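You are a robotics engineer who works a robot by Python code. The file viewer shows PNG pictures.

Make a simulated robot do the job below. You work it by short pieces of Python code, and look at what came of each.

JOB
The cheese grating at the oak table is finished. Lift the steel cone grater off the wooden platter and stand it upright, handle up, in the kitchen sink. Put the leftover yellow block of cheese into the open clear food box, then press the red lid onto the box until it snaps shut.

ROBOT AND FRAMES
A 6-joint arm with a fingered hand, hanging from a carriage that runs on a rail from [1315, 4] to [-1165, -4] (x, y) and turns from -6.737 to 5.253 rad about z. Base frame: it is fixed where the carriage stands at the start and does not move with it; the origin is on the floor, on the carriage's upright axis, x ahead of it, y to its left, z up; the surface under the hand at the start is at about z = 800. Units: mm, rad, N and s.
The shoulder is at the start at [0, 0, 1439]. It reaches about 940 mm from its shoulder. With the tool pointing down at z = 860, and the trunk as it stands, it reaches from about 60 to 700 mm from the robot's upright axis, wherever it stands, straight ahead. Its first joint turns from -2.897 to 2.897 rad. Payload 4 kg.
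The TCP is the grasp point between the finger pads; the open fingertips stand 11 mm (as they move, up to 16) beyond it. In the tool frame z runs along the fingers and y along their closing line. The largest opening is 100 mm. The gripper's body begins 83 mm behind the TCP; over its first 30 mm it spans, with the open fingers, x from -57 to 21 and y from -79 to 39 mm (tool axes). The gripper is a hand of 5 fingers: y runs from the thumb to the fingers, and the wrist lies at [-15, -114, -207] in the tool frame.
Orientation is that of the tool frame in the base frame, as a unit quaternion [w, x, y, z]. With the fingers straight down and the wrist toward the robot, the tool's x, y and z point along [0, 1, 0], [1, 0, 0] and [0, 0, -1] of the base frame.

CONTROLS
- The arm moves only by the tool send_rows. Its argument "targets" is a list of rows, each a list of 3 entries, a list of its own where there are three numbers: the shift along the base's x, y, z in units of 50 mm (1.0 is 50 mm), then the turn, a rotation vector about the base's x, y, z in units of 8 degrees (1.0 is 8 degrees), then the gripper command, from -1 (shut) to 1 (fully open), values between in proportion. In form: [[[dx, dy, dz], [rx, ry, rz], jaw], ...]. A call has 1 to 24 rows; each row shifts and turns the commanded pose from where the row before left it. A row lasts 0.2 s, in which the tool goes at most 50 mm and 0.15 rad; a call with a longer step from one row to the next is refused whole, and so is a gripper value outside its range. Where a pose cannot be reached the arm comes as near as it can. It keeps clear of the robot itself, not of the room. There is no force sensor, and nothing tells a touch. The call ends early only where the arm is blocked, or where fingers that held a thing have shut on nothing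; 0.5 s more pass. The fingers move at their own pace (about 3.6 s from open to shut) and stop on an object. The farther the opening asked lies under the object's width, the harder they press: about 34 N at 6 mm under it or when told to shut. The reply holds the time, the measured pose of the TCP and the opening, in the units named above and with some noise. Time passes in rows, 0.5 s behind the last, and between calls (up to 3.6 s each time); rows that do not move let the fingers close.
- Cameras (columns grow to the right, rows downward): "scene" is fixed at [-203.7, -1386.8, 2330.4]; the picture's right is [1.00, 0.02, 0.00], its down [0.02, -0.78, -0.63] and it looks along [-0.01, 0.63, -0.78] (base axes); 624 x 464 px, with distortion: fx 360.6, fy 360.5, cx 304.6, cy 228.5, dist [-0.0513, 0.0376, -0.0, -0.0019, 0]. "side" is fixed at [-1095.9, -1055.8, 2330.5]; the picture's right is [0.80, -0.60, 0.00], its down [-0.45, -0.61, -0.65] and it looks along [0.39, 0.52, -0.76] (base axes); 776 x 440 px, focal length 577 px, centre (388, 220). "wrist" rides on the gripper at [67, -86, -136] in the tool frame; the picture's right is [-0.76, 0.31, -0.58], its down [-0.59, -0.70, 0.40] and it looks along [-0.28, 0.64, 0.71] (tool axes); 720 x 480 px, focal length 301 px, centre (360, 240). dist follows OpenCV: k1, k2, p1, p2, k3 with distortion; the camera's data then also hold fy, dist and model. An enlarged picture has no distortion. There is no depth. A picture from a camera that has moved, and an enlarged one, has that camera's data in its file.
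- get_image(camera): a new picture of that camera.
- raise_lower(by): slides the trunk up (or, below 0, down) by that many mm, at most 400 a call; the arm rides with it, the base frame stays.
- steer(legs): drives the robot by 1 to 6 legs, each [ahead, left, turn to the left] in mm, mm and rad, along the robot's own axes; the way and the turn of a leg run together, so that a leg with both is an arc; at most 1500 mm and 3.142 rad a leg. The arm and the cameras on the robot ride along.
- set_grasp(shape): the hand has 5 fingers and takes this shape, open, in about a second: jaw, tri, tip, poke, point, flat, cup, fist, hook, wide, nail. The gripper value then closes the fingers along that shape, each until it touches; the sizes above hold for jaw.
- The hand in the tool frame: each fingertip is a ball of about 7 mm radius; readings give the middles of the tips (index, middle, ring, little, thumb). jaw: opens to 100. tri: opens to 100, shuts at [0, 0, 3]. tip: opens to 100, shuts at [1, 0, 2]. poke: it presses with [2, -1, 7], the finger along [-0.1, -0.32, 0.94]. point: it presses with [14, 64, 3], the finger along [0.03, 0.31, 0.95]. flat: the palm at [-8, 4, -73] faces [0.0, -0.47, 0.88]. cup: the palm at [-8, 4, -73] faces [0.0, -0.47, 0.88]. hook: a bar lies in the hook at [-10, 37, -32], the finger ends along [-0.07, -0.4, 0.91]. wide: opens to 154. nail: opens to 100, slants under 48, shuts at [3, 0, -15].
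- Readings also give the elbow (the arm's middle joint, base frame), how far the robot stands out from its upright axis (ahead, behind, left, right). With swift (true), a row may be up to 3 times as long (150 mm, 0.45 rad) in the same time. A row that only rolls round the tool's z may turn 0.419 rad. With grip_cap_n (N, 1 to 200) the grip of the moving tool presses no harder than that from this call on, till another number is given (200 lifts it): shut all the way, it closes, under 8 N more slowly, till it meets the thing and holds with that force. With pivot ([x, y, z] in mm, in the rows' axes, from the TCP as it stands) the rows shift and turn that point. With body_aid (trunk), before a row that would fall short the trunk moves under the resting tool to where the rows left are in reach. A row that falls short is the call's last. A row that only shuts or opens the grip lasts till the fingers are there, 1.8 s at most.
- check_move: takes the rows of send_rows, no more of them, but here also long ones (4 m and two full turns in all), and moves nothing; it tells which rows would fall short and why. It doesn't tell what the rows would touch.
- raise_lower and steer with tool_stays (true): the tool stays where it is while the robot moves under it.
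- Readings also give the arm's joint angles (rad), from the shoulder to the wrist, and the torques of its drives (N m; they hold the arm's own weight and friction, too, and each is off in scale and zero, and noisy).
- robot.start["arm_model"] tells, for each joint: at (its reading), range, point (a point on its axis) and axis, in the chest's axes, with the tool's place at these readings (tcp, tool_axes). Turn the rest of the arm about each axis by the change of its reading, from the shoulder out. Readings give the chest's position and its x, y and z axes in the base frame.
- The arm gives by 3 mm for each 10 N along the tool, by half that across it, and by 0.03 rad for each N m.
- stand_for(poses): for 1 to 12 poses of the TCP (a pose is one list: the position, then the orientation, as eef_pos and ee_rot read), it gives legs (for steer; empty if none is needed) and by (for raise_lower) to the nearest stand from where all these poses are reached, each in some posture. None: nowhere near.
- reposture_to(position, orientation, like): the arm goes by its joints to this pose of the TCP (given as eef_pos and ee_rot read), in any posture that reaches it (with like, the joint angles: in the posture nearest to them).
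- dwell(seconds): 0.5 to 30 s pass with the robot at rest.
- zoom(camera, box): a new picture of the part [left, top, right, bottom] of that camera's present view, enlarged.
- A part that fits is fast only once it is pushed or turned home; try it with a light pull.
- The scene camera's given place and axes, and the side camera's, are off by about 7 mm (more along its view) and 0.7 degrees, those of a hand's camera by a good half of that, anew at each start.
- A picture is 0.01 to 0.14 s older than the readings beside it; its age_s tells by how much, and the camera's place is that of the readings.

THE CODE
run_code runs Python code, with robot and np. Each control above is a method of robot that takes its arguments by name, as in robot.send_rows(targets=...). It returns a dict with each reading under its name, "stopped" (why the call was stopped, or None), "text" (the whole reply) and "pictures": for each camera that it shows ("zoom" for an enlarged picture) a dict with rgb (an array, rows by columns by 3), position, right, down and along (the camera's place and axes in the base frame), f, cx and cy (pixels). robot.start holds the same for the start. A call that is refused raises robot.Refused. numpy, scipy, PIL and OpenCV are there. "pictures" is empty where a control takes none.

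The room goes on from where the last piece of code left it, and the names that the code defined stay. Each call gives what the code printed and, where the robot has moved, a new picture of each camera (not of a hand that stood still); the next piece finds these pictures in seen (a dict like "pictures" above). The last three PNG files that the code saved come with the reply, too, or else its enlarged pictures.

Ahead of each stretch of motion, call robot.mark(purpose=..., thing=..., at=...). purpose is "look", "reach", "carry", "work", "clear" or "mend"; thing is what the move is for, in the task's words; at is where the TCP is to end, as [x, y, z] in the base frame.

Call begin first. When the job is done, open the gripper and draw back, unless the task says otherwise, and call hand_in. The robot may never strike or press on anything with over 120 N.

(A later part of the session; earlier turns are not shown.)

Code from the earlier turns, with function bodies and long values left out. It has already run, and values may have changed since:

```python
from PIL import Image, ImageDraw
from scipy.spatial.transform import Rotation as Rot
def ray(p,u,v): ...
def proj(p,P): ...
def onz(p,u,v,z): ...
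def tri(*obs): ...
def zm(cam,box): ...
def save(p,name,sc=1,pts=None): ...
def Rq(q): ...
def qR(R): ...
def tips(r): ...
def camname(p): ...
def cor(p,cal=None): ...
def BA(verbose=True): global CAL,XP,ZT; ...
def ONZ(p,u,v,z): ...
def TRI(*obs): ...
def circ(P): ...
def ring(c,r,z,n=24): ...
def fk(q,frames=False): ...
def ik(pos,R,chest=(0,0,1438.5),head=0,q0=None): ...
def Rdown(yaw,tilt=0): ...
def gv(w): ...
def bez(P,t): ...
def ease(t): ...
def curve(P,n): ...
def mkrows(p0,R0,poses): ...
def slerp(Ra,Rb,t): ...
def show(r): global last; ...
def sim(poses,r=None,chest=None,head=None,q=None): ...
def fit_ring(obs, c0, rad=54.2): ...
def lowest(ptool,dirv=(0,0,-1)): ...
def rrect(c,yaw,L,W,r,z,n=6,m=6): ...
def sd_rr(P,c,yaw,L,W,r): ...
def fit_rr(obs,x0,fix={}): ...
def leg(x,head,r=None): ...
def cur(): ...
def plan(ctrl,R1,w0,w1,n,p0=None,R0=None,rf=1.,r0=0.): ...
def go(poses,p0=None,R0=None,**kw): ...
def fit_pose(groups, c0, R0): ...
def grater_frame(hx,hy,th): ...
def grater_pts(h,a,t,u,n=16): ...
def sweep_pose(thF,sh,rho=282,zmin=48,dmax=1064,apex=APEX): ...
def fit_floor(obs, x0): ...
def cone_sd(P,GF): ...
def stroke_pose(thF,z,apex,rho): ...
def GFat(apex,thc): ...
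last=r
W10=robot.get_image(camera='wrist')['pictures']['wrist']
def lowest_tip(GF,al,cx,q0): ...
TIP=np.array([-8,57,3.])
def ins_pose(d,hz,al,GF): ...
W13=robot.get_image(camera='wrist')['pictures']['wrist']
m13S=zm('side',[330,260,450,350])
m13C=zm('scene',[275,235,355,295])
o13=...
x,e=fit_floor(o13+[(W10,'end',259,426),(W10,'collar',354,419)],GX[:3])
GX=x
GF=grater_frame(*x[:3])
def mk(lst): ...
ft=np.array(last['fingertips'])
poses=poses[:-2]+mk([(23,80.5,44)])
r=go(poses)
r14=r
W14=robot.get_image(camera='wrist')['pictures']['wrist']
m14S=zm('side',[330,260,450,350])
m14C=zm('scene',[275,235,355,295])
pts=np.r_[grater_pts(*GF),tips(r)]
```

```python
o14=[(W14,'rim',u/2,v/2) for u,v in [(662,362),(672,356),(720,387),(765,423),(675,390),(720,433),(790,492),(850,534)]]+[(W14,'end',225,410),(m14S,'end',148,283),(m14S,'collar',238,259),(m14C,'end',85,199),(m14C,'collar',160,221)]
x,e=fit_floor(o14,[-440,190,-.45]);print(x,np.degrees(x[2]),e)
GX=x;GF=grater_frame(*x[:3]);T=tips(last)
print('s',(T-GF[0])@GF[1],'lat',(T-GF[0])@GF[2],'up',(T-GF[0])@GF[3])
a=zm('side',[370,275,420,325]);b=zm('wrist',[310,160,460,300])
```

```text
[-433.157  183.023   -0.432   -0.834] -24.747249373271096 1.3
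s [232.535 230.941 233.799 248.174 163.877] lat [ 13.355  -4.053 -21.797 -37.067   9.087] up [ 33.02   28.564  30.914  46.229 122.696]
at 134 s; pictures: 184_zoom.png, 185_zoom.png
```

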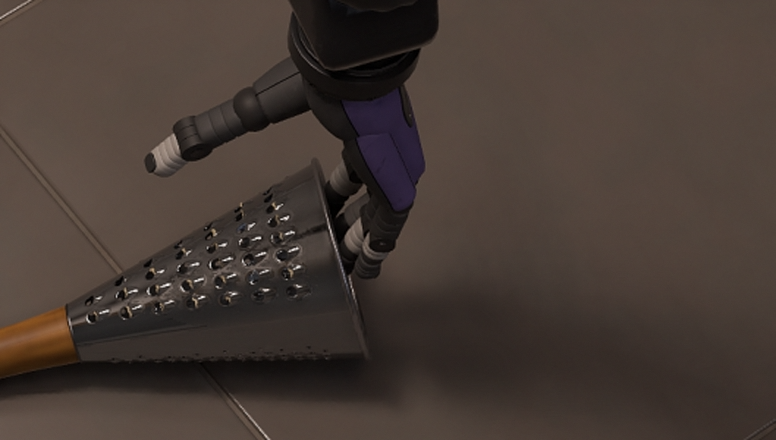

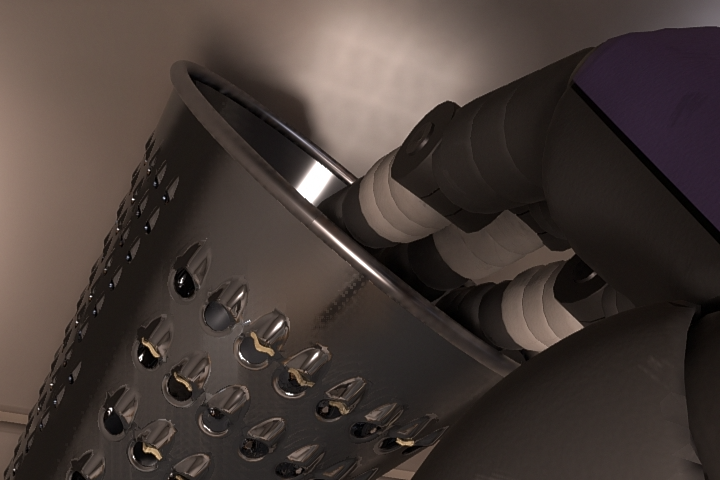

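```python
h,a,t,u=GF;ah=np.r_[a[:2],0]/np.linalg.norm(a[:2]);thg=np.degrees(GX[2])
piv=h+6*a   # handle end, on the axis
p0,R0=cur();tip0=p0+R0.apply(TIP);lat0=(tip0-piv)@t
s0=(tip0-piv)@ah;print(s0,tip0,lat0)
def arc_pose(rho,hz,al,ytip,g):
    P=piv+ah*np.sqrt(rho**2-(hz-piv[2])**2)+t*lat0;P[2]=hz;R=Rdown(thg,-al)
    return P-R.apply([-8,ytip,3]),R,g
rho=np.hypot(s0-4,78.8-piv[2])
poses=[arc_pose(rho+2,79,43,57,1),arc_pose(rho,78.8,42,57,1)]
for k in np.arange(1,17)/16:
    w=100-86*k
    poses.append(arc_pose(rho-5*k,79+47*k,42+7*k,7.5+.495*w,gv(max(w-5,0))))
sim(poses);print(robot.check_move(targets=mkrows(p0,R0,poses))['text'].split('fingertips')[0])
r=go(poses,grip_cap_n=15)
a_=zm('side',[345,255,435,335]);b_=zm('wrist',[280,180,480,400])
```

```text
216.51737261861987 [-231.643   88.866   80.841] -1.1530217361978832
[-266.  114.  120.] [ 0.54 -0.03  0.    0.3  -0.1  -0.24  1.86] 0.0 [-220.   24.  675.] [-220.   76.  349.]
[-269.  115.  119.] [ 0.44 -0.03  0.    0.3  -0.08 -0.24  1.96] 0.0 [-223.   27.  675.] [-226.   79.  349.]
[-268.  114.  121.] [ 0.48 -0.06  0.    0.36 -0.09 -0.27  1.92] 0.0 [-223.   15.  674.] [-224.   78.  351.]
[-267.  114.  122.] [ 0.53 -0.08  0.    0.4  -0.1  -0.29  1.89] 0.0 [-223.    9.  674.] [-221.   76.  352.]
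[-266.  114.  124.] [ 0.57 -0.09  0.    0.43 -0.11 -0.31  1.85] 0.0 [-224.    3.  674.] [-219.   75.  353.]
[-265.  113.  125.] [ 0.61 -0.1   0.    0.45 -0.12 -0.32  1.81] 0.0 [-225.   -1.  674.] [-217.   74.  353.]
[-265.  113.  126.] [ 0.65 -0.11  0.    0.47 -0.13 -0.33  1.77] 0.0 [-226.   -5.  674.] [-215.   73.  354.]
[-264.  113.  128.] [ 0.69 -0.12  0.    0.49 -0.14 -0.34  1.73] 0.0 [-227.   -8.  674.] [-212.   72.  355.]
[-264.  112.  129.] [ 0.74 -0.13  0.    0.5  -0.15 -0.36  1.7 ] 0.0 [-229.  -11.  674.] [-210.   71.  356.]
[-263.  112.  130.] [ 0.78 -0.14  0.    0.51 -0.16 -0.37  1.66] 0.0 [-230.  -13.  674.] [-208.   70.  357.]
[-263.  112.  131.] [ 0.82 -0.14  0.    0.53 -0.17 -0.38  1.63] 0.0 [-231.  -15.  674.] [-206.   70.  357.]
[-263.  112.  132.] [ 0.85 -0.15  0.    0.54 -0.18 -0.39  1.59] 0.0 [-233.  -16.  674.] [-205.   69.  358.]
[-263.  112.  134.] [ 0.89 -0.15  0.    0.55 -0.19 -0.4   1.56] 0.0 [-234.  -18.  675.] [-203.   68.  358.]
[-262.  112.  135.] [ 0.93 -0.16  0.    0.55 -0.19 -0.41  1.53] 0.0 [-236.  -18.  675.] [-201.   67.  359.]
[-262.  112.  136.] [ 0.96 -0.16  0.    0.56 -0.2  -0.42  1.5 ] 0.0 [-237.  -19.  675.] [-200.   66.  360.]
[-263.  112.  137.] [ 0.99 -0.16  0.    0.57 -0.21 -0.43  1.47] 0.0 [-238.  -20.  675.] [-198.   66.  360.]
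[-263.  112.  138.] [ 1.02 -0.17  0.    0.57 -0.22 -0.44  1.45] 0.0 [-239.  -20.  675.] [-197.   65.  360.]
[-263.  112.  139.] [ 1.05 -0.17  0.    0.58 -0.23 -0.45  1.42] 0.0 [-241.  -20.  675.] [-195.   65.  361.]
every row is in reach

{'stopped': None, 'time_s': 138.1, 'eef_pos': [-262.5, 113.4, 138.8], 'ee_rot': [-0.349, 0.766, 0.491, -0.223], 'grip_width': 15.6, 'fingertips': [[6.3, 12.0, 2.8], [-11.0, 14.7, 3.4], [-28.3, 14.9, 0.8], [-42.8, 14.2, -10.9], [1.0, -16.7, 2.5]], 'joint angles': [1.059, -0.161, 0.0, 0.562, -0.227, -0.44, 1.421], 'joint torques': [-2.55, -1.6, -0.63, 0.17, -0.5, 0.0, 0.02], 'elbow': [-240.1, -18.9, 669.9], 'robot x, y, heading': [-224.5, -1.1, 1.949], 'chest position': [-224.7, -0.3, 1047.1]}
at 138 s; pictures: scene, wrist, side, 188_zoom.png, 189_zoom.png
```

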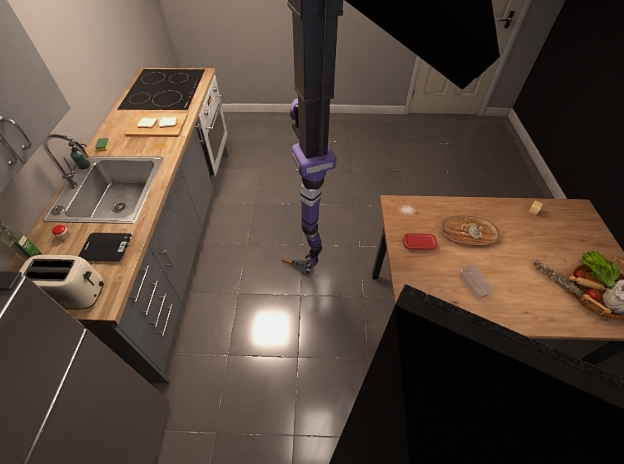

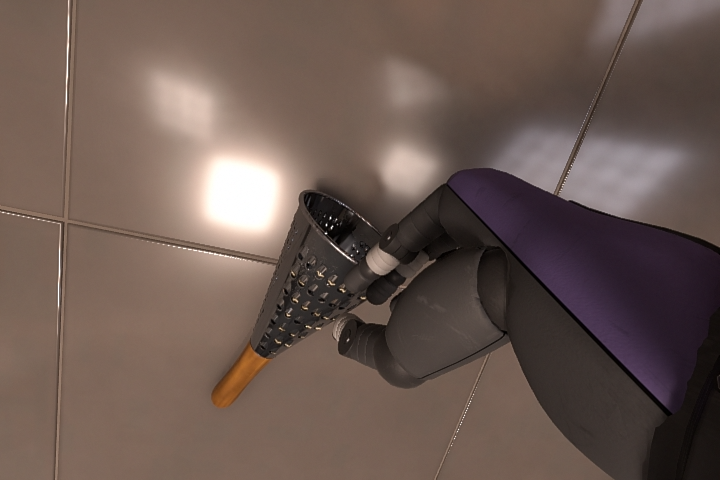

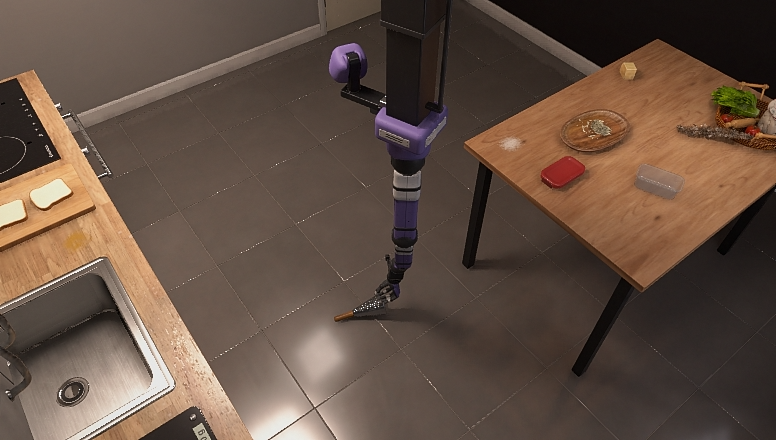

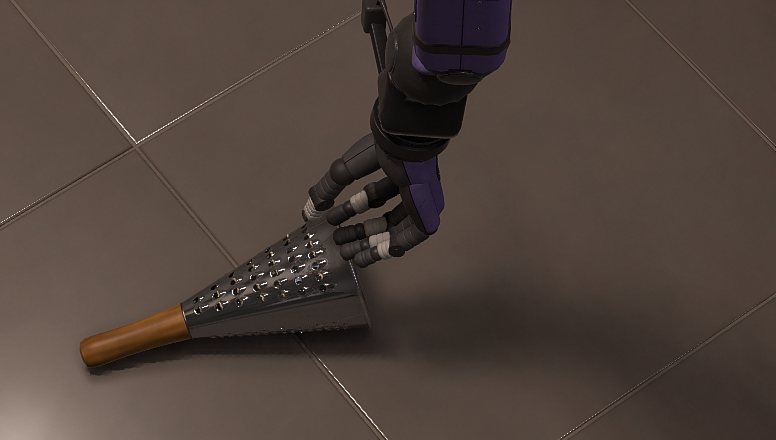

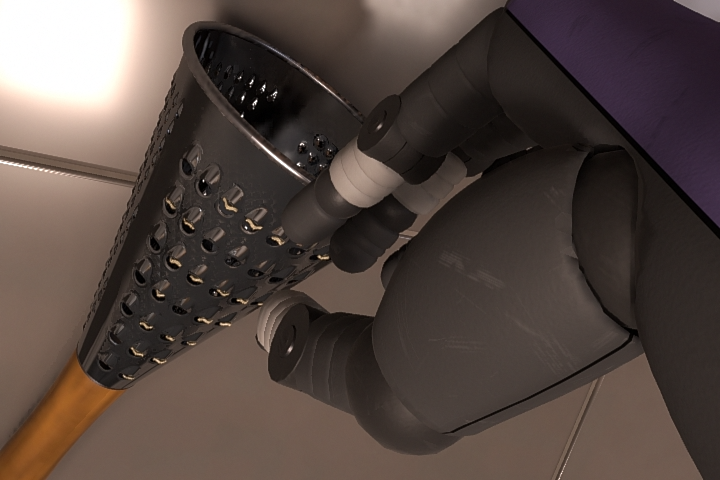

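```python
GF14=GF;r15=last
W15=robot.get_image(camera='wrist')['pictures']['wrist']
m=zm('side',[370,275,420,325]);m184=dict(m);m184['rgb']=np.array(Image.open('184_zoom.png').convert('RGB'))
pts=np.r_[grater_pts(*GF14,n=32),tips(r14)]
m184['rgb']=np.clip(m184['rgb']*1.8,0,255).astype(np.uint8)
save(cor(m184),'a.png',2,pts)
q=dict(m14C);q['rgb']=np.clip(q['rgb']*2.0,0,255).astype(np.uint8)
save(cor(q),'b.png',2.5,pts)
save(W15,'c.png',2)
```

```text
Traceback (most recent call last):
  File "code54", line 4, in <module>
    m=zm('side',[370,275,420,325]);m184=dict(m);m184['rgb']=np.array(Image.open('184_zoom.png').convert('RGB'))
                                                                     ~~~~~~~~~~^^^^^^^^^^^^^^^^
FileNotFoundError: [Errno 2] No such file or directory: '184_zoom.png'
at 138 s; pictures: 192_zoom.png
```

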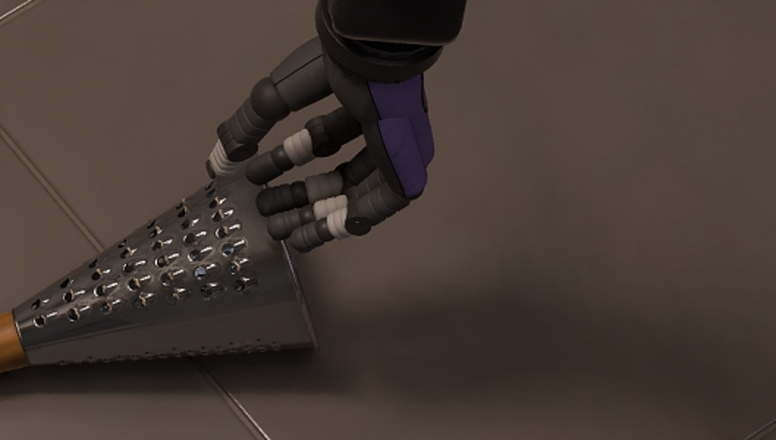

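```python
def crop(p,box,gain=1):
    q=dict(p);l,t_,r_,b_=box;q['rgb']=np.clip(p['rgb'][t_:b_,l:r_]*float(gain),0,255).astype(np.uint8);q['cx']=p['cx']-l;q['cy']=p['cy']-t_;return q
pts=np.r_[grater_pts(*GF14,n=32),tips(r14)]
save(cor(crop(m14S,(330,130,460,290),2)),'a.png',6,pts)
save(cor(crop(m14C,(230,180,360,330),2.5)),'b.png',6,pts)
save(cor(crop(b,(0,0,720,480),1.6)),'c.png',1.5,pts)
```

```text
at 138 s; pictures: a.png, b.png, c.png
```

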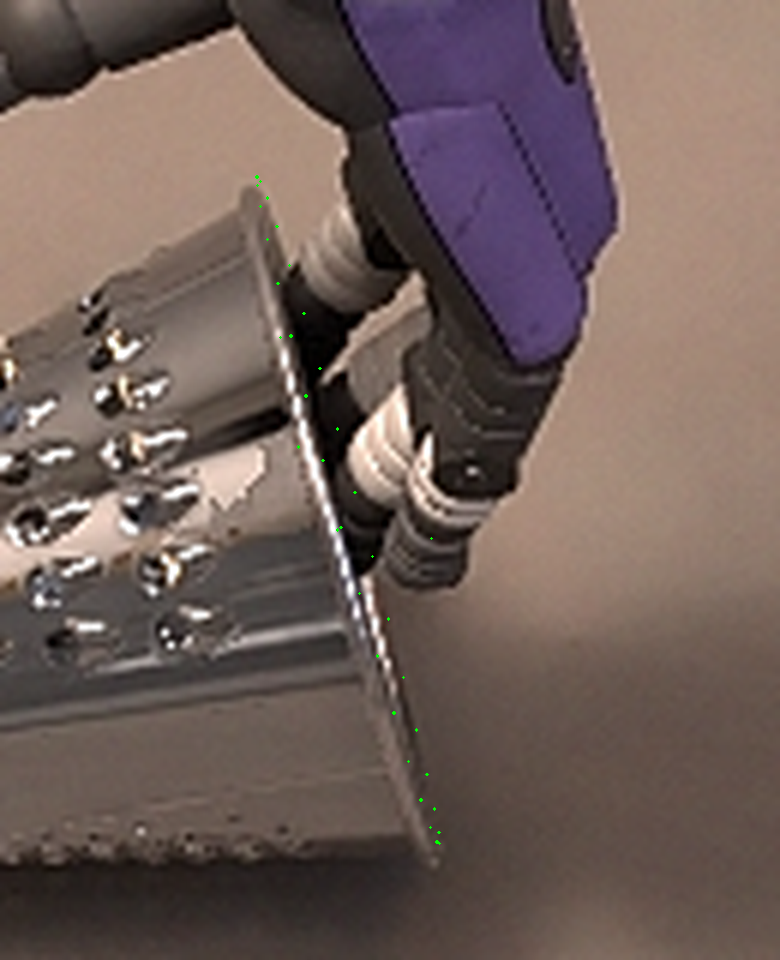

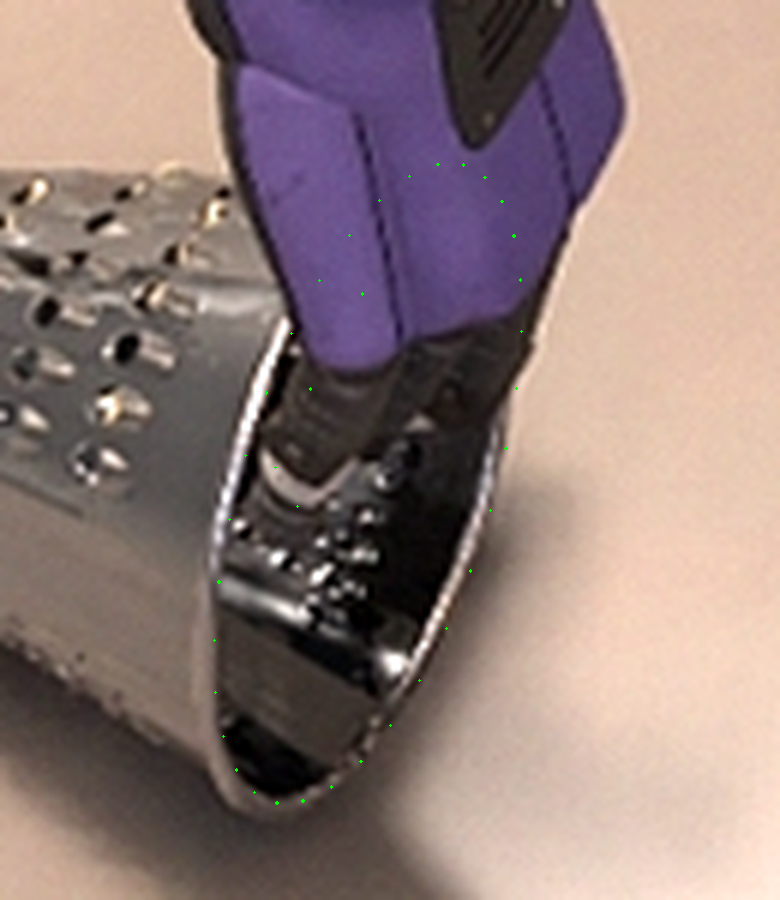

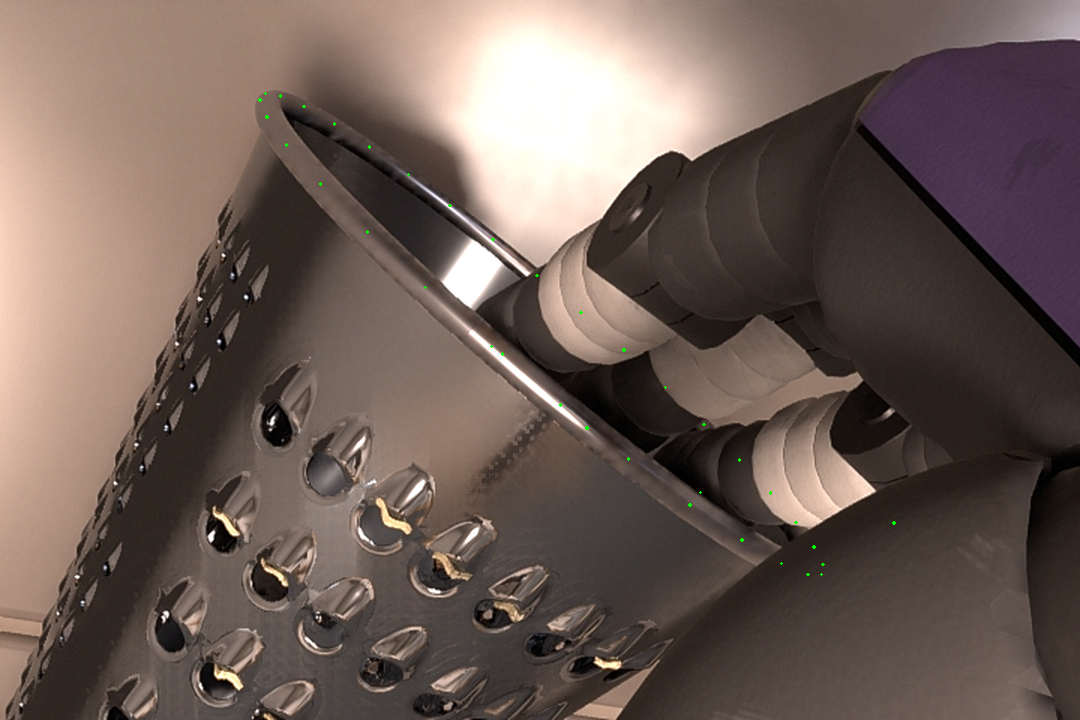

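```python
o15=[(b_,'rim',u_,v_) for u_,v_ in [(186,38),(205,24),(250,37),(300,70),(350,108),(195,75),(230,117),(270,152),(305,178)]]+[(W15,'end',221,397),(a_,'end',88,353),(a_,'collar',185,321)]
x,e=fit_floor(o15,[-460,195,-.45]);print(x,np.degrees(x[2]),e)
GX=x;GF=grater_frame(*x[:3]);h,a,t,u=GF;ah=np.r_[a[:2],0]/np.linalg.norm(a[:2]);thg=np.degrees(GX[2])
print('top',h+235*a+54.5*u,'bottom',h+235*a-54.5*u)
p0,R0=cur()
robot.mark(purpose='mend',thing='steel cone grater (tip it upright on the floor)',at=(p0+[0,0,20]).round().tolist())
R1=Rdown(thg,-64);P=h+225*a+52*u+[0,0,20];p1=P-R1.apply([-3,84,-13]);print(p1)
poses=plan([p1],R1,16,40,6);sim(poses)
r=go(poses)
r=robot.set_grasp(shape='wide');show(r);r16=r
W16=robot.get_image(camera='wrist')['pictures']['wrist']
m16S=zm('side',[330,250,450,340]);m16C=zm('scene',[270,230,350,290]);m16W=zm('wrist',[240,110,480,340])
pts=np.r_[grater_pts(*GF),tips(r)]
save(cor(crop(m16W,(0,0,720,480),1.4)),'a.png',1.5,pts);save(cor(crop(m16S,(0,0,776,440),1.6)),'b.png',1.5,pts);save(cor(crop(m16C,(0,0,624,458),1.6)),'c.png',1.5,pts)
```

```text
[-457.097  193.571   -0.386   -0.891] -22.101755023242564 1.5
top [-251.747  110.179  106.248] bottom [-233.865  102.918   -1.029]
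[-304.27   134.747  191.817]
[-267.  116.  144.] [ 1.09 -0.18  0.    0.62 -0.26 -0.48  1.4 ] 0.0 [-245.  -24.  675.] [-194.   66.  364.]
[-274.  119.  154.] [ 1.17 -0.21  0.    0.67 -0.31 -0.54  1.35] 0.0 [-253.  -29.  676.] [-191.   66.  369.]
[-283.  124.  165.] [ 1.25 -0.23  0.    0.72 -0.37 -0.61  1.31] 0.0 [-261.  -31.  677.] [-189.   67.  375.]
[-292.  129.  177.] [ 1.32 -0.24  0.    0.75 -0.44 -0.68  1.27] 0.0 [-267.  -31.  678.] [-187.   68.  380.]
[-300.  132.  186.] [ 1.38 -0.25  0.    0.77 -0.49 -0.72  1.25] 0.0 [-271.  -30.  678.] [-185.   69.  383.]
[-304.  135.  192.] [ 1.41 -0.25  0.    0.78 -0.52 -0.75  1.25] 0.0 [-273.  -29.  678.] [-184.   70.  385.]
{'stopped': None, 'time_s': 139.9, 'eef_pos': [-303.7, 133.4, 191.4], 'ee_rot': [-0.439, 0.704, 0.473, -0.295], 'grip_width': 39.9, 'fingertips': [[6.4, 26.3, 3.8], [-10.4, 27.4, 3.5], [-27.3, 28.0, -1.0], [-42.1, 27.7, -12.2], [0.1, -27.9, 1.9]], 'joint angles': [1.417, -0.25, 0.0, 0.773, -0.518, -0.752, 1.239], 'joint torques': [-1.97, -2.51, -0.36, 1.04, -1.11, -0.37, -0.11], 'elbow': [-271.1, -29.8, 679.1], 'robot x, y, heading': [-224.5, -1.1, 1.949], 'chest position': [-224.4, -0.1, 1047.1]}
{'stopped': None, 'time_s': 140.8, 'eef_pos': [-305.2, 134.5, 190.7], 'ee_rot': [-0.44, 0.703, 0.474, -0.296], 'grip_width': 152.5, 'fingertips': [[5.7, 80.6, -18.8], [-10.6, 82.8, -14.7], [-26.8, 80.2, -14.3], [-47.2, 72.3, -37.1], [-2.4, -83.7, -11.8]], 'joint angles': [1.414, -0.25, 0.0, 0.773, -0.518, -0.75, 1.241], 'joint torques': [-2.12, -3.31, -0.33, 1.33, -0.91, -0.18, 0.07], 'elbow': [-273.2, -26.1, 678.0], 'robot x, y, heading': [-224.5, -1.1, 1.949], 'chest position': [-224.6, -0.2, 1047.1]}
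at 141 s; pictures: scene, wrist, side, a.png, b.png, c.png
```

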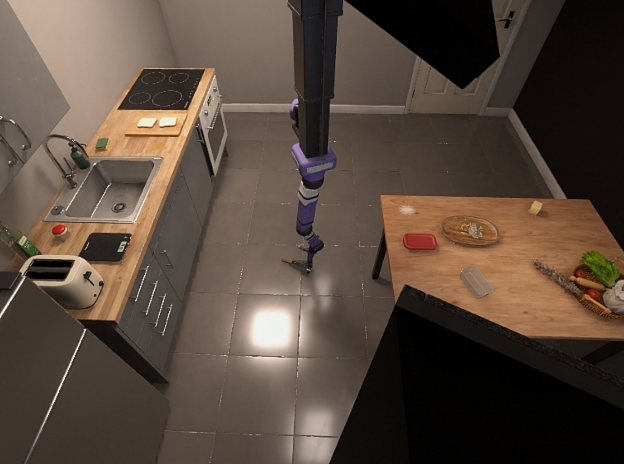

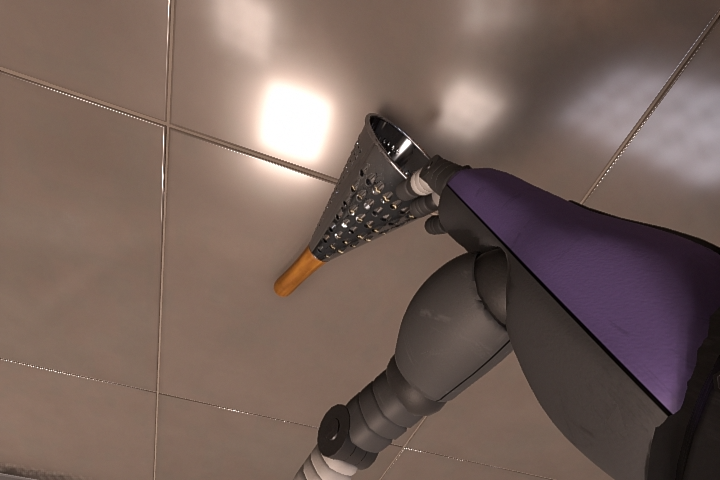

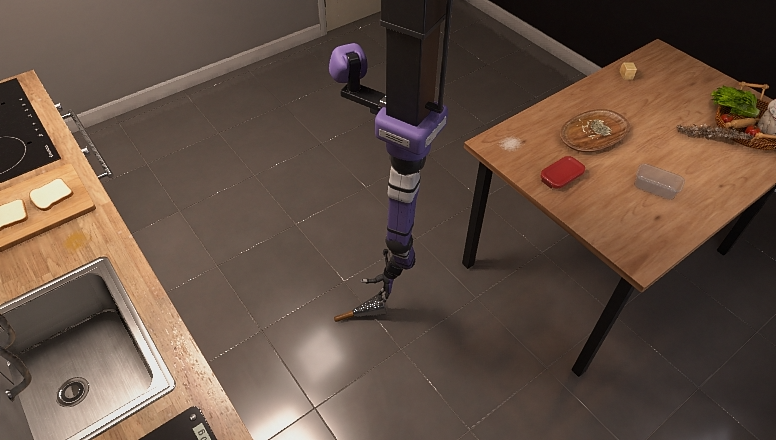

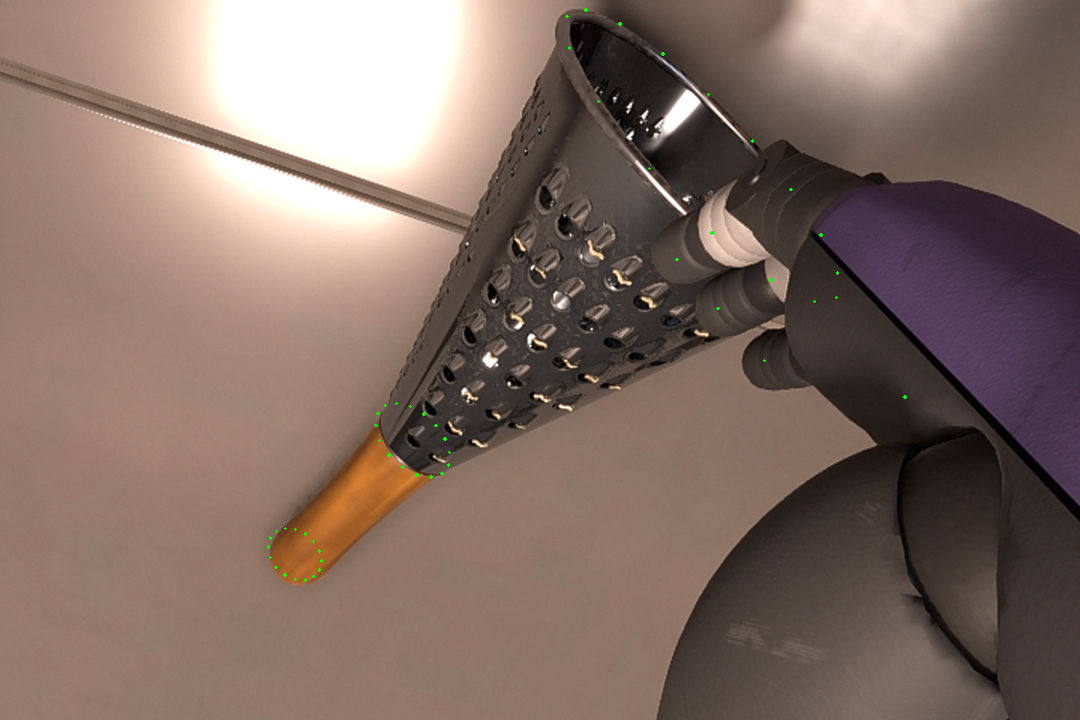

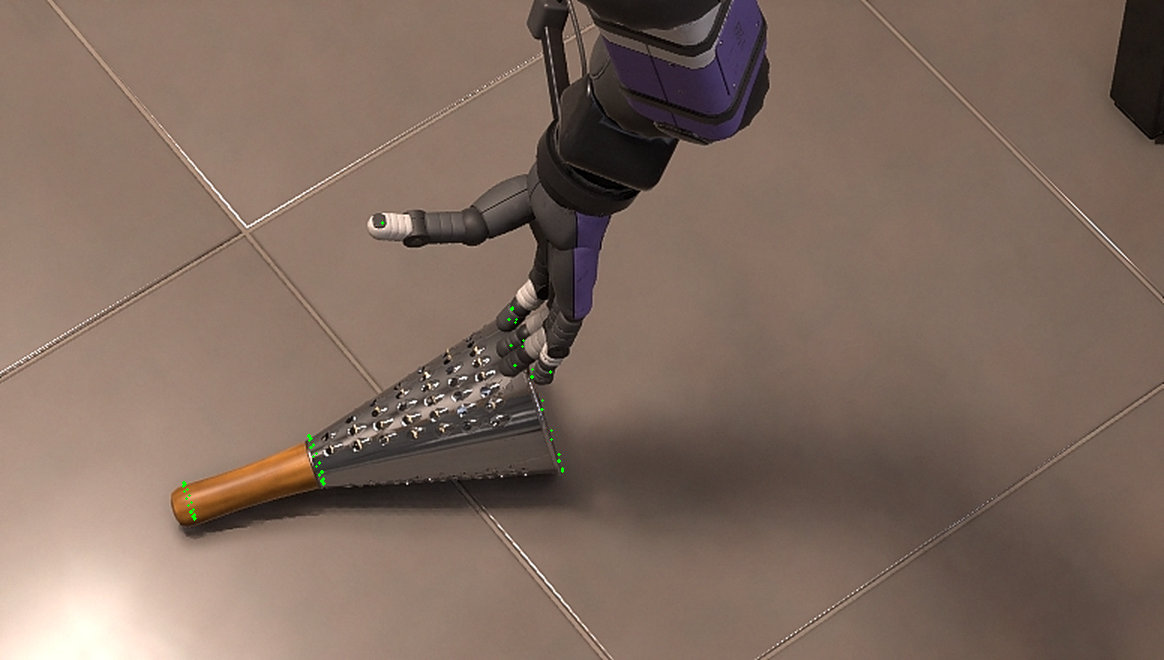

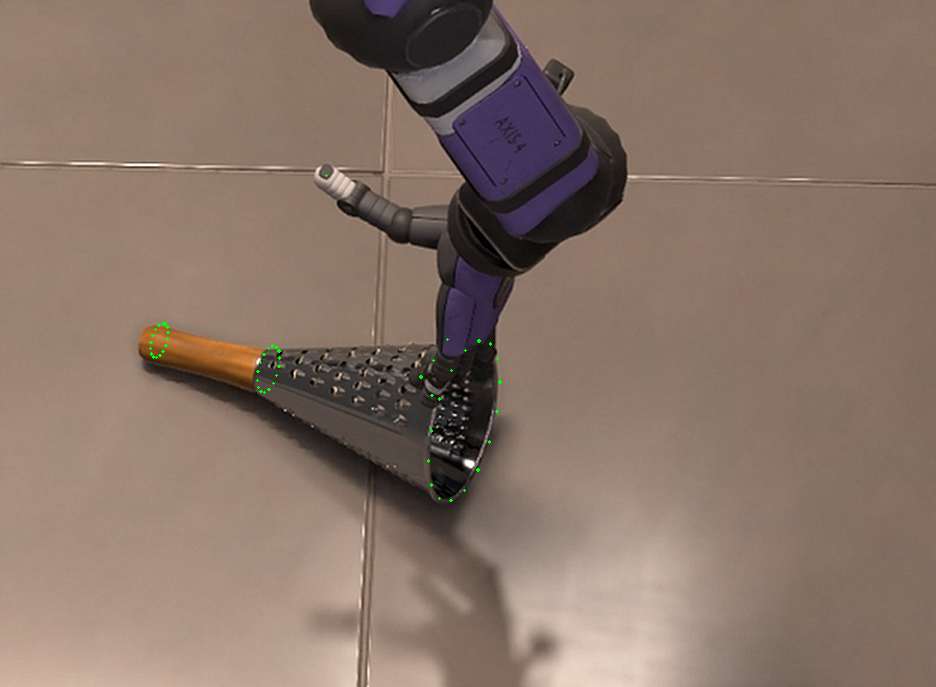

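```python
ft=np.array(last['fingertips']);M=(ft[1]+ft[2])/2;e_=(ft[1]-ft[2])/np.linalg.norm(ft[1]-ft[2])
C=Rot.align_vectors([[1,0,0]],[e_])[0]
PIV=h+234.5*a-55*u   # floor contact of the rim
G0=90+np.degrees(.178)
def tip_pose(gam,ds,up,al,piv=None):
    # ds: how far the finger middles are from the rim plane toward the handle; up: from the axis
    g=np.radians(gam);uu=ah*np.cos(g)+np.array([0,0,np.sin(g)]);aa=-ah*np.sin(g)+np.array([0,0,np.cos(g)])
    P=(PIV if piv is None else piv)+uu*(55+up)+aa*ds;R=Rdown(thg,-al)*C
    return P-R.apply(M),R,1
allp=[tip_pose(g,12+(G0-g)*.11,56,64-max(0,80-g)*.2) for g in (G0,90,80,70,60,50,40,35,30)]
sim(allp);print([(p+R.apply(M))[2].round() for p,R,_ in allp])
p1,R1,_=tip_pose(G0,12,56.3,64)
poses=[(p,R,1) for p,R,_ in plan([p1+[0,0,10],p1],R1,0,0,6,rf=.6)]
r=go(poses);cmd=poses[-1][:2]
T=tips(r);print('s',(T-h)@a,'lat',(T-h)@t,'up',(T-h)@u)
def look(gf=None):
    global LW,LS,LC
    LS=zm('side',[330,250,450,340]);LC=zm('scene',[270,225,360,292]);LW=zm('wrist',[200,60,500,360])
    pts=np.r_[grater_pts(*(gf or GF)),tips(last)]
    save(cor(crop(LW,(0,0,720,480),1.4)),'a.png',1.5,pts);save(cor(crop(LS,(0,0,776,440),1.6)),'b.png',1,pts);save(cor(crop(LC,(0,0,624,458),1.6)),'c.png',1,pts)
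look()
```

```text
[-308.  138.  174.] [ 1.45 -0.16  0.    0.53 -0.5  -0.57  0.99] 0.0 [-244.  -11.  675.] [-190.   61.  365.]
[-291.  132.  178.] [ 1.64 -0.18  0.    0.6  -0.47 -0.69  0.83] 0.0 [-253.  -10.  675.] [-173.   54.  368.]
[-274.  125.  179.] [ 1.76 -0.17  0.    0.61 -0.44 -0.76  0.71] 0.0 [-250.   -5.  675.] [-156.   47.  369.]
[-259.  119.  175.] [ 1.79 -0.17  0.    0.63 -0.41 -0.76  0.66] 0.0 [-250.   -4.  675.] [-148.   44.  370.]
[-245.  113.  168.] [ 1.8  -0.14  0.    0.59 -0.36 -0.73  0.61] 0.0 [-241.   -3.  674.] [-140.   40.  367.]
[-231.  107.  158.] [ 1.81 -0.09  0.    0.5  -0.32 -0.67  0.56] 0.0 [-221.    0.  674.] [-133.   38.  361.]
[-219.  103.  145.] [ 1.8   0.05  0.    0.21 -0.27 -0.49  0.51] 1.3 [-170.    8.  678.] [-128.   35.  354.]
[-214.  100.  138.] [ 1.79  0.05  0.    0.21 -0.25 -0.47  0.5 ] 6.2 [-171.    8.  678.] [-128.   35.  354.]
[-209.   98.  130.] [ 1.78  0.05  0.    0.21 -0.24 -0.45  0.51] 11.7 [-171.    9.  678.] [-129.   35.  353.]
[np.float64(106.0), np.float64(109.0), np.float64(110.0), np.float64(108.0), np.float64(103.0), np.float64(95.0), np.float64(84.0), np.float64(78.0), np.float64(71.0)]
{'stopped': None, 'time_s': 142.6, 'eef_pos': [-309.7, 137.6, 175.9], 'ee_rot': [-0.455, 0.661, 0.533, -0.269], 'grip_width': 153.6, 'fingertips': [[6.1, 81.9, -20.3], [-11.2, 83.4, -16.3], [-26.8, 80.9, -17.7], [-46.6, 75.3, -41.9], [0.1, -85.7, -14.4]], 'joint angles': [1.461, -0.175, 0.0, 0.569, -0.499, -0.59, 0.995], 'joint torques': [-1.99, -1.29, -0.64, 0.99, 0.09, 0.35, -0.03], 'elbow': [-248.4, -15.1, 674.7], 'robot x, y, heading': [-224.5, -1.1, 1.949], 'chest position': [-225.0, -0.0, 1047.1]}
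s [225.437 223.146 224.857 247.923 175.139] lat [ 22.911   5.964  -9.796 -29.625  -9.325] up [ 63.01   58.001  58.526  67.68  219.827]
at 143 s; pictures: scene, wrist, side, a.png, b.png, c.png
```

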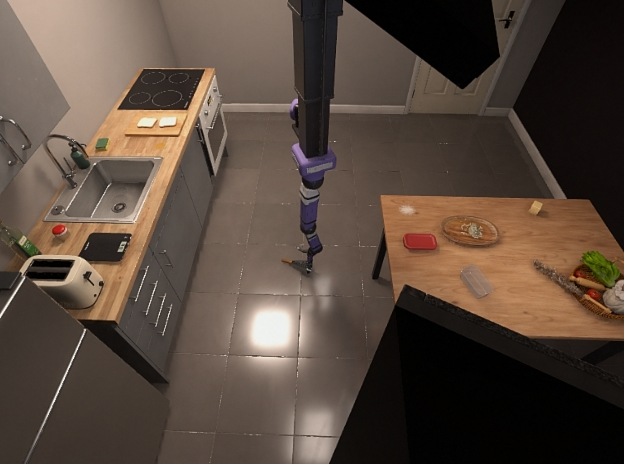

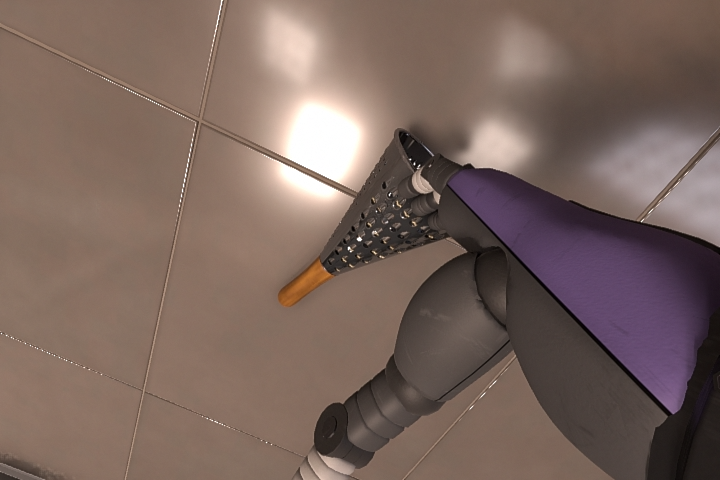

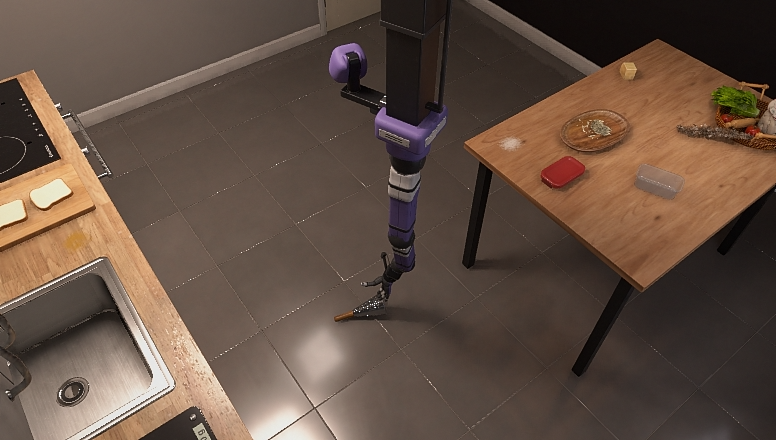

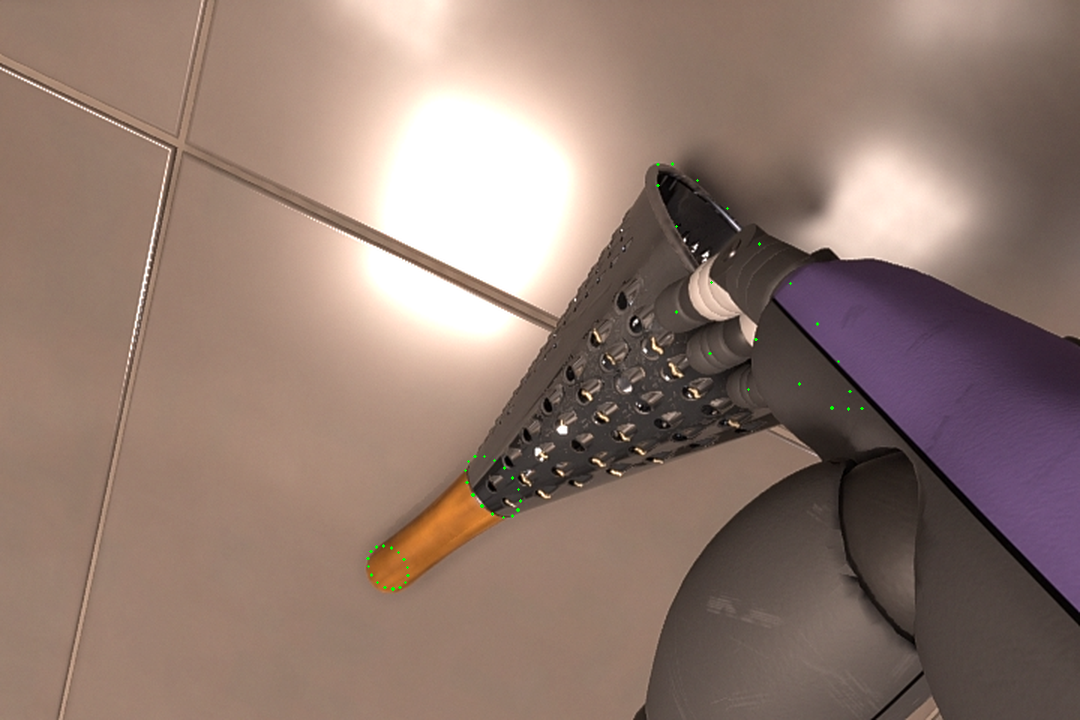

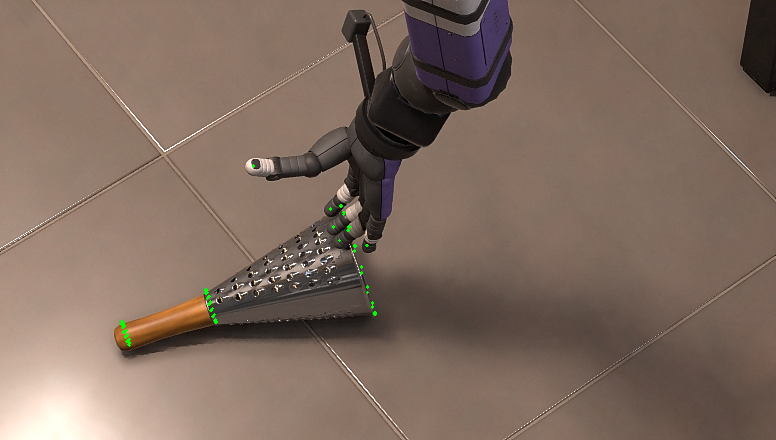

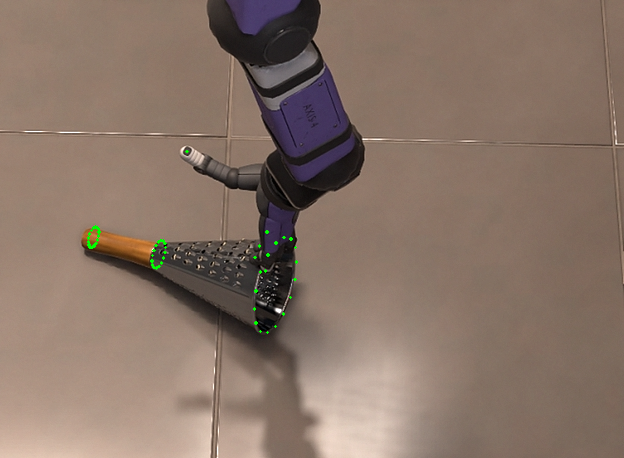

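```python
def goc(poses,**kw):
    global cmd
    r=go(poses,*cmd,**kw);cmd=poses[-1][:2]
    if r['stopped']: cmd=cur()
    return r
poses=[tip_pose(g,12+(G0-g)*.11,up,64-max(0,85-g)*.25) for g,up in ((98,55.9),(95,55.6),(91.5,55.5),(88,55.5),(84,55.5),(80,55.6),(77,55.7),(75,55.8))]
r=goc(poses);print(cmd[0])
def GFg(gam,piv=None):
    g=np.radians(gam);uu=ah*np.cos(g)+np.array([0,0,np.sin(g)]);aa=ah*np.sin(g)-np.array([0,0,np.cos(g)])
    return (PIV if piv is None else piv)+55*uu-234.5*aa,aa,t,uu
look(GFg(75))
```

```text
{'stopped': None, 'time_s': 144.7, 'eef_pos': [-266.5, 122.6, 177.7], 'ee_rot': [-0.44, 0.669, 0.54, -0.258], 'grip_width': 153.6, 'fingertips': [[6.1, 81.9, -20.3], [-11.2, 84.3, -17.0], [-28.0, 86.1, -22.4], [-46.6, 75.3, -41.9], [0.1, -85.7, -14.4]], 'joint angles': [1.733, -0.197, 0.0, 0.668, -0.424, -0.745, 0.73], 'joint torques': [-2.27, -1.62, -0.37, 0.6, -0.9, -0.25, -0.02], 'elbow': [-259.9, -9.8, 676.9], 'robot x, y, heading': [-224.5, -1.1, 1.949], 'chest position': [-224.7, -0.2, 1047.0]}
[-267.853  122.326  175.477]
at 145 s; pictures: scene, wrist, side, a.png, b.png, c.png
```

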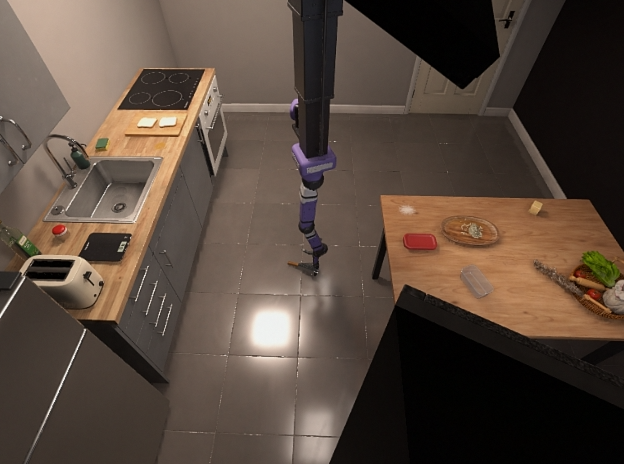

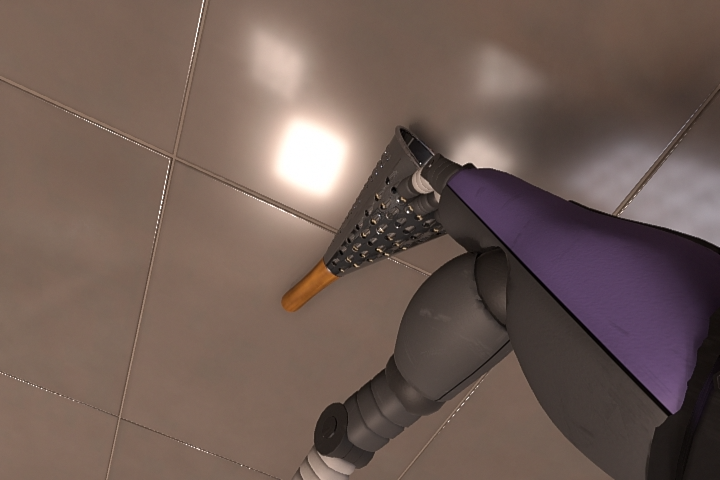

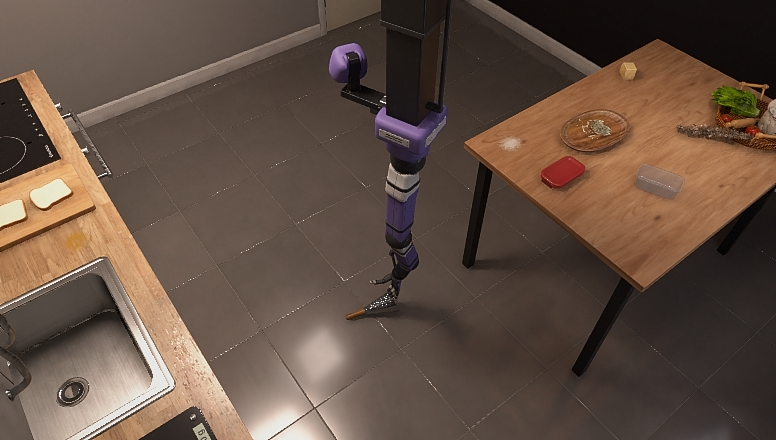

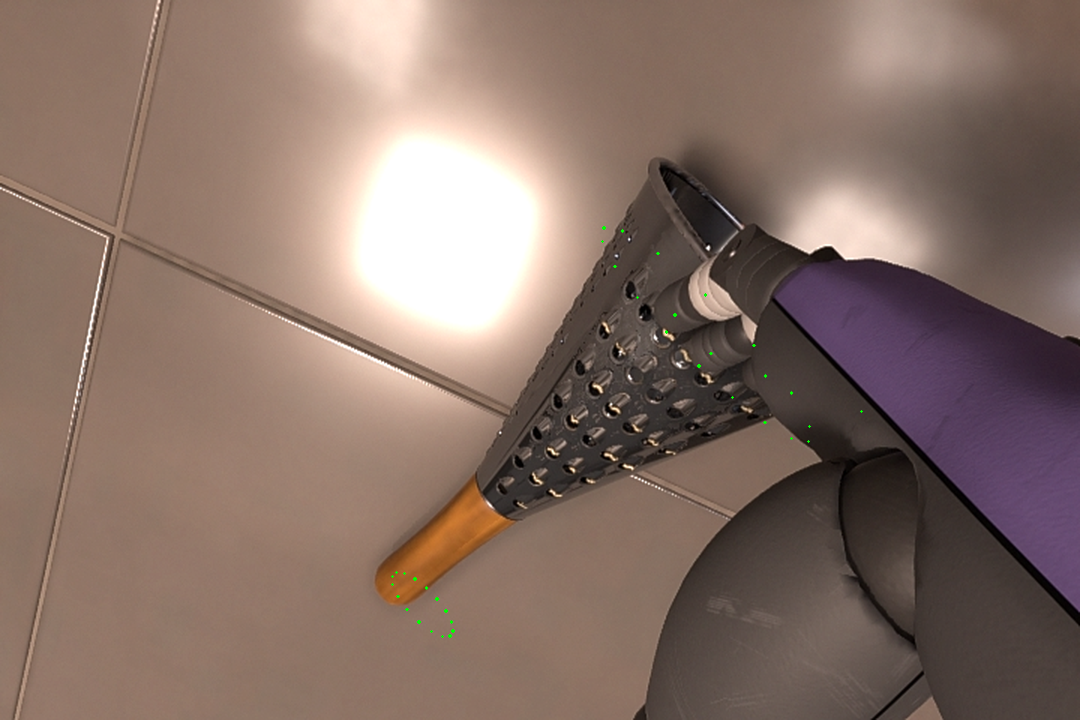

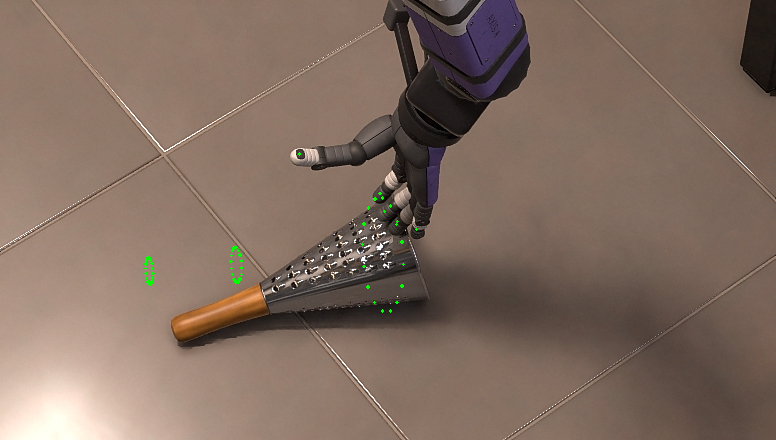

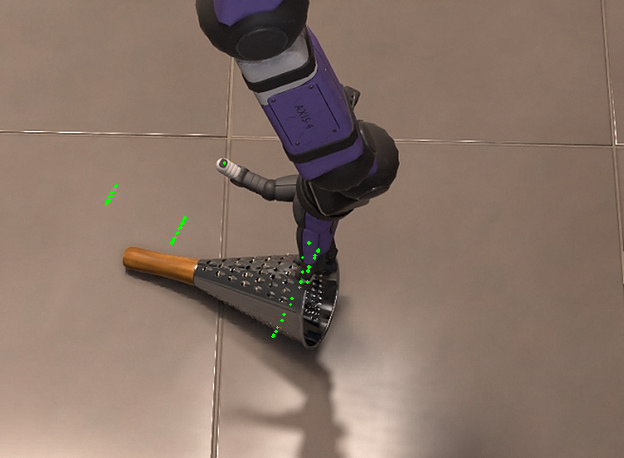

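```python
rz=zm('wrist',[370,110,490,230]);save(crop(rz,(0,0,720,480),1.8),'a.png',1.5)
rs=zm('side',[375,278,415,318]);save(crop(rs,(0,0,776,440),2),'b.png',1.5)
```

```text
at 145 s; pictures: a.png, b.png
```

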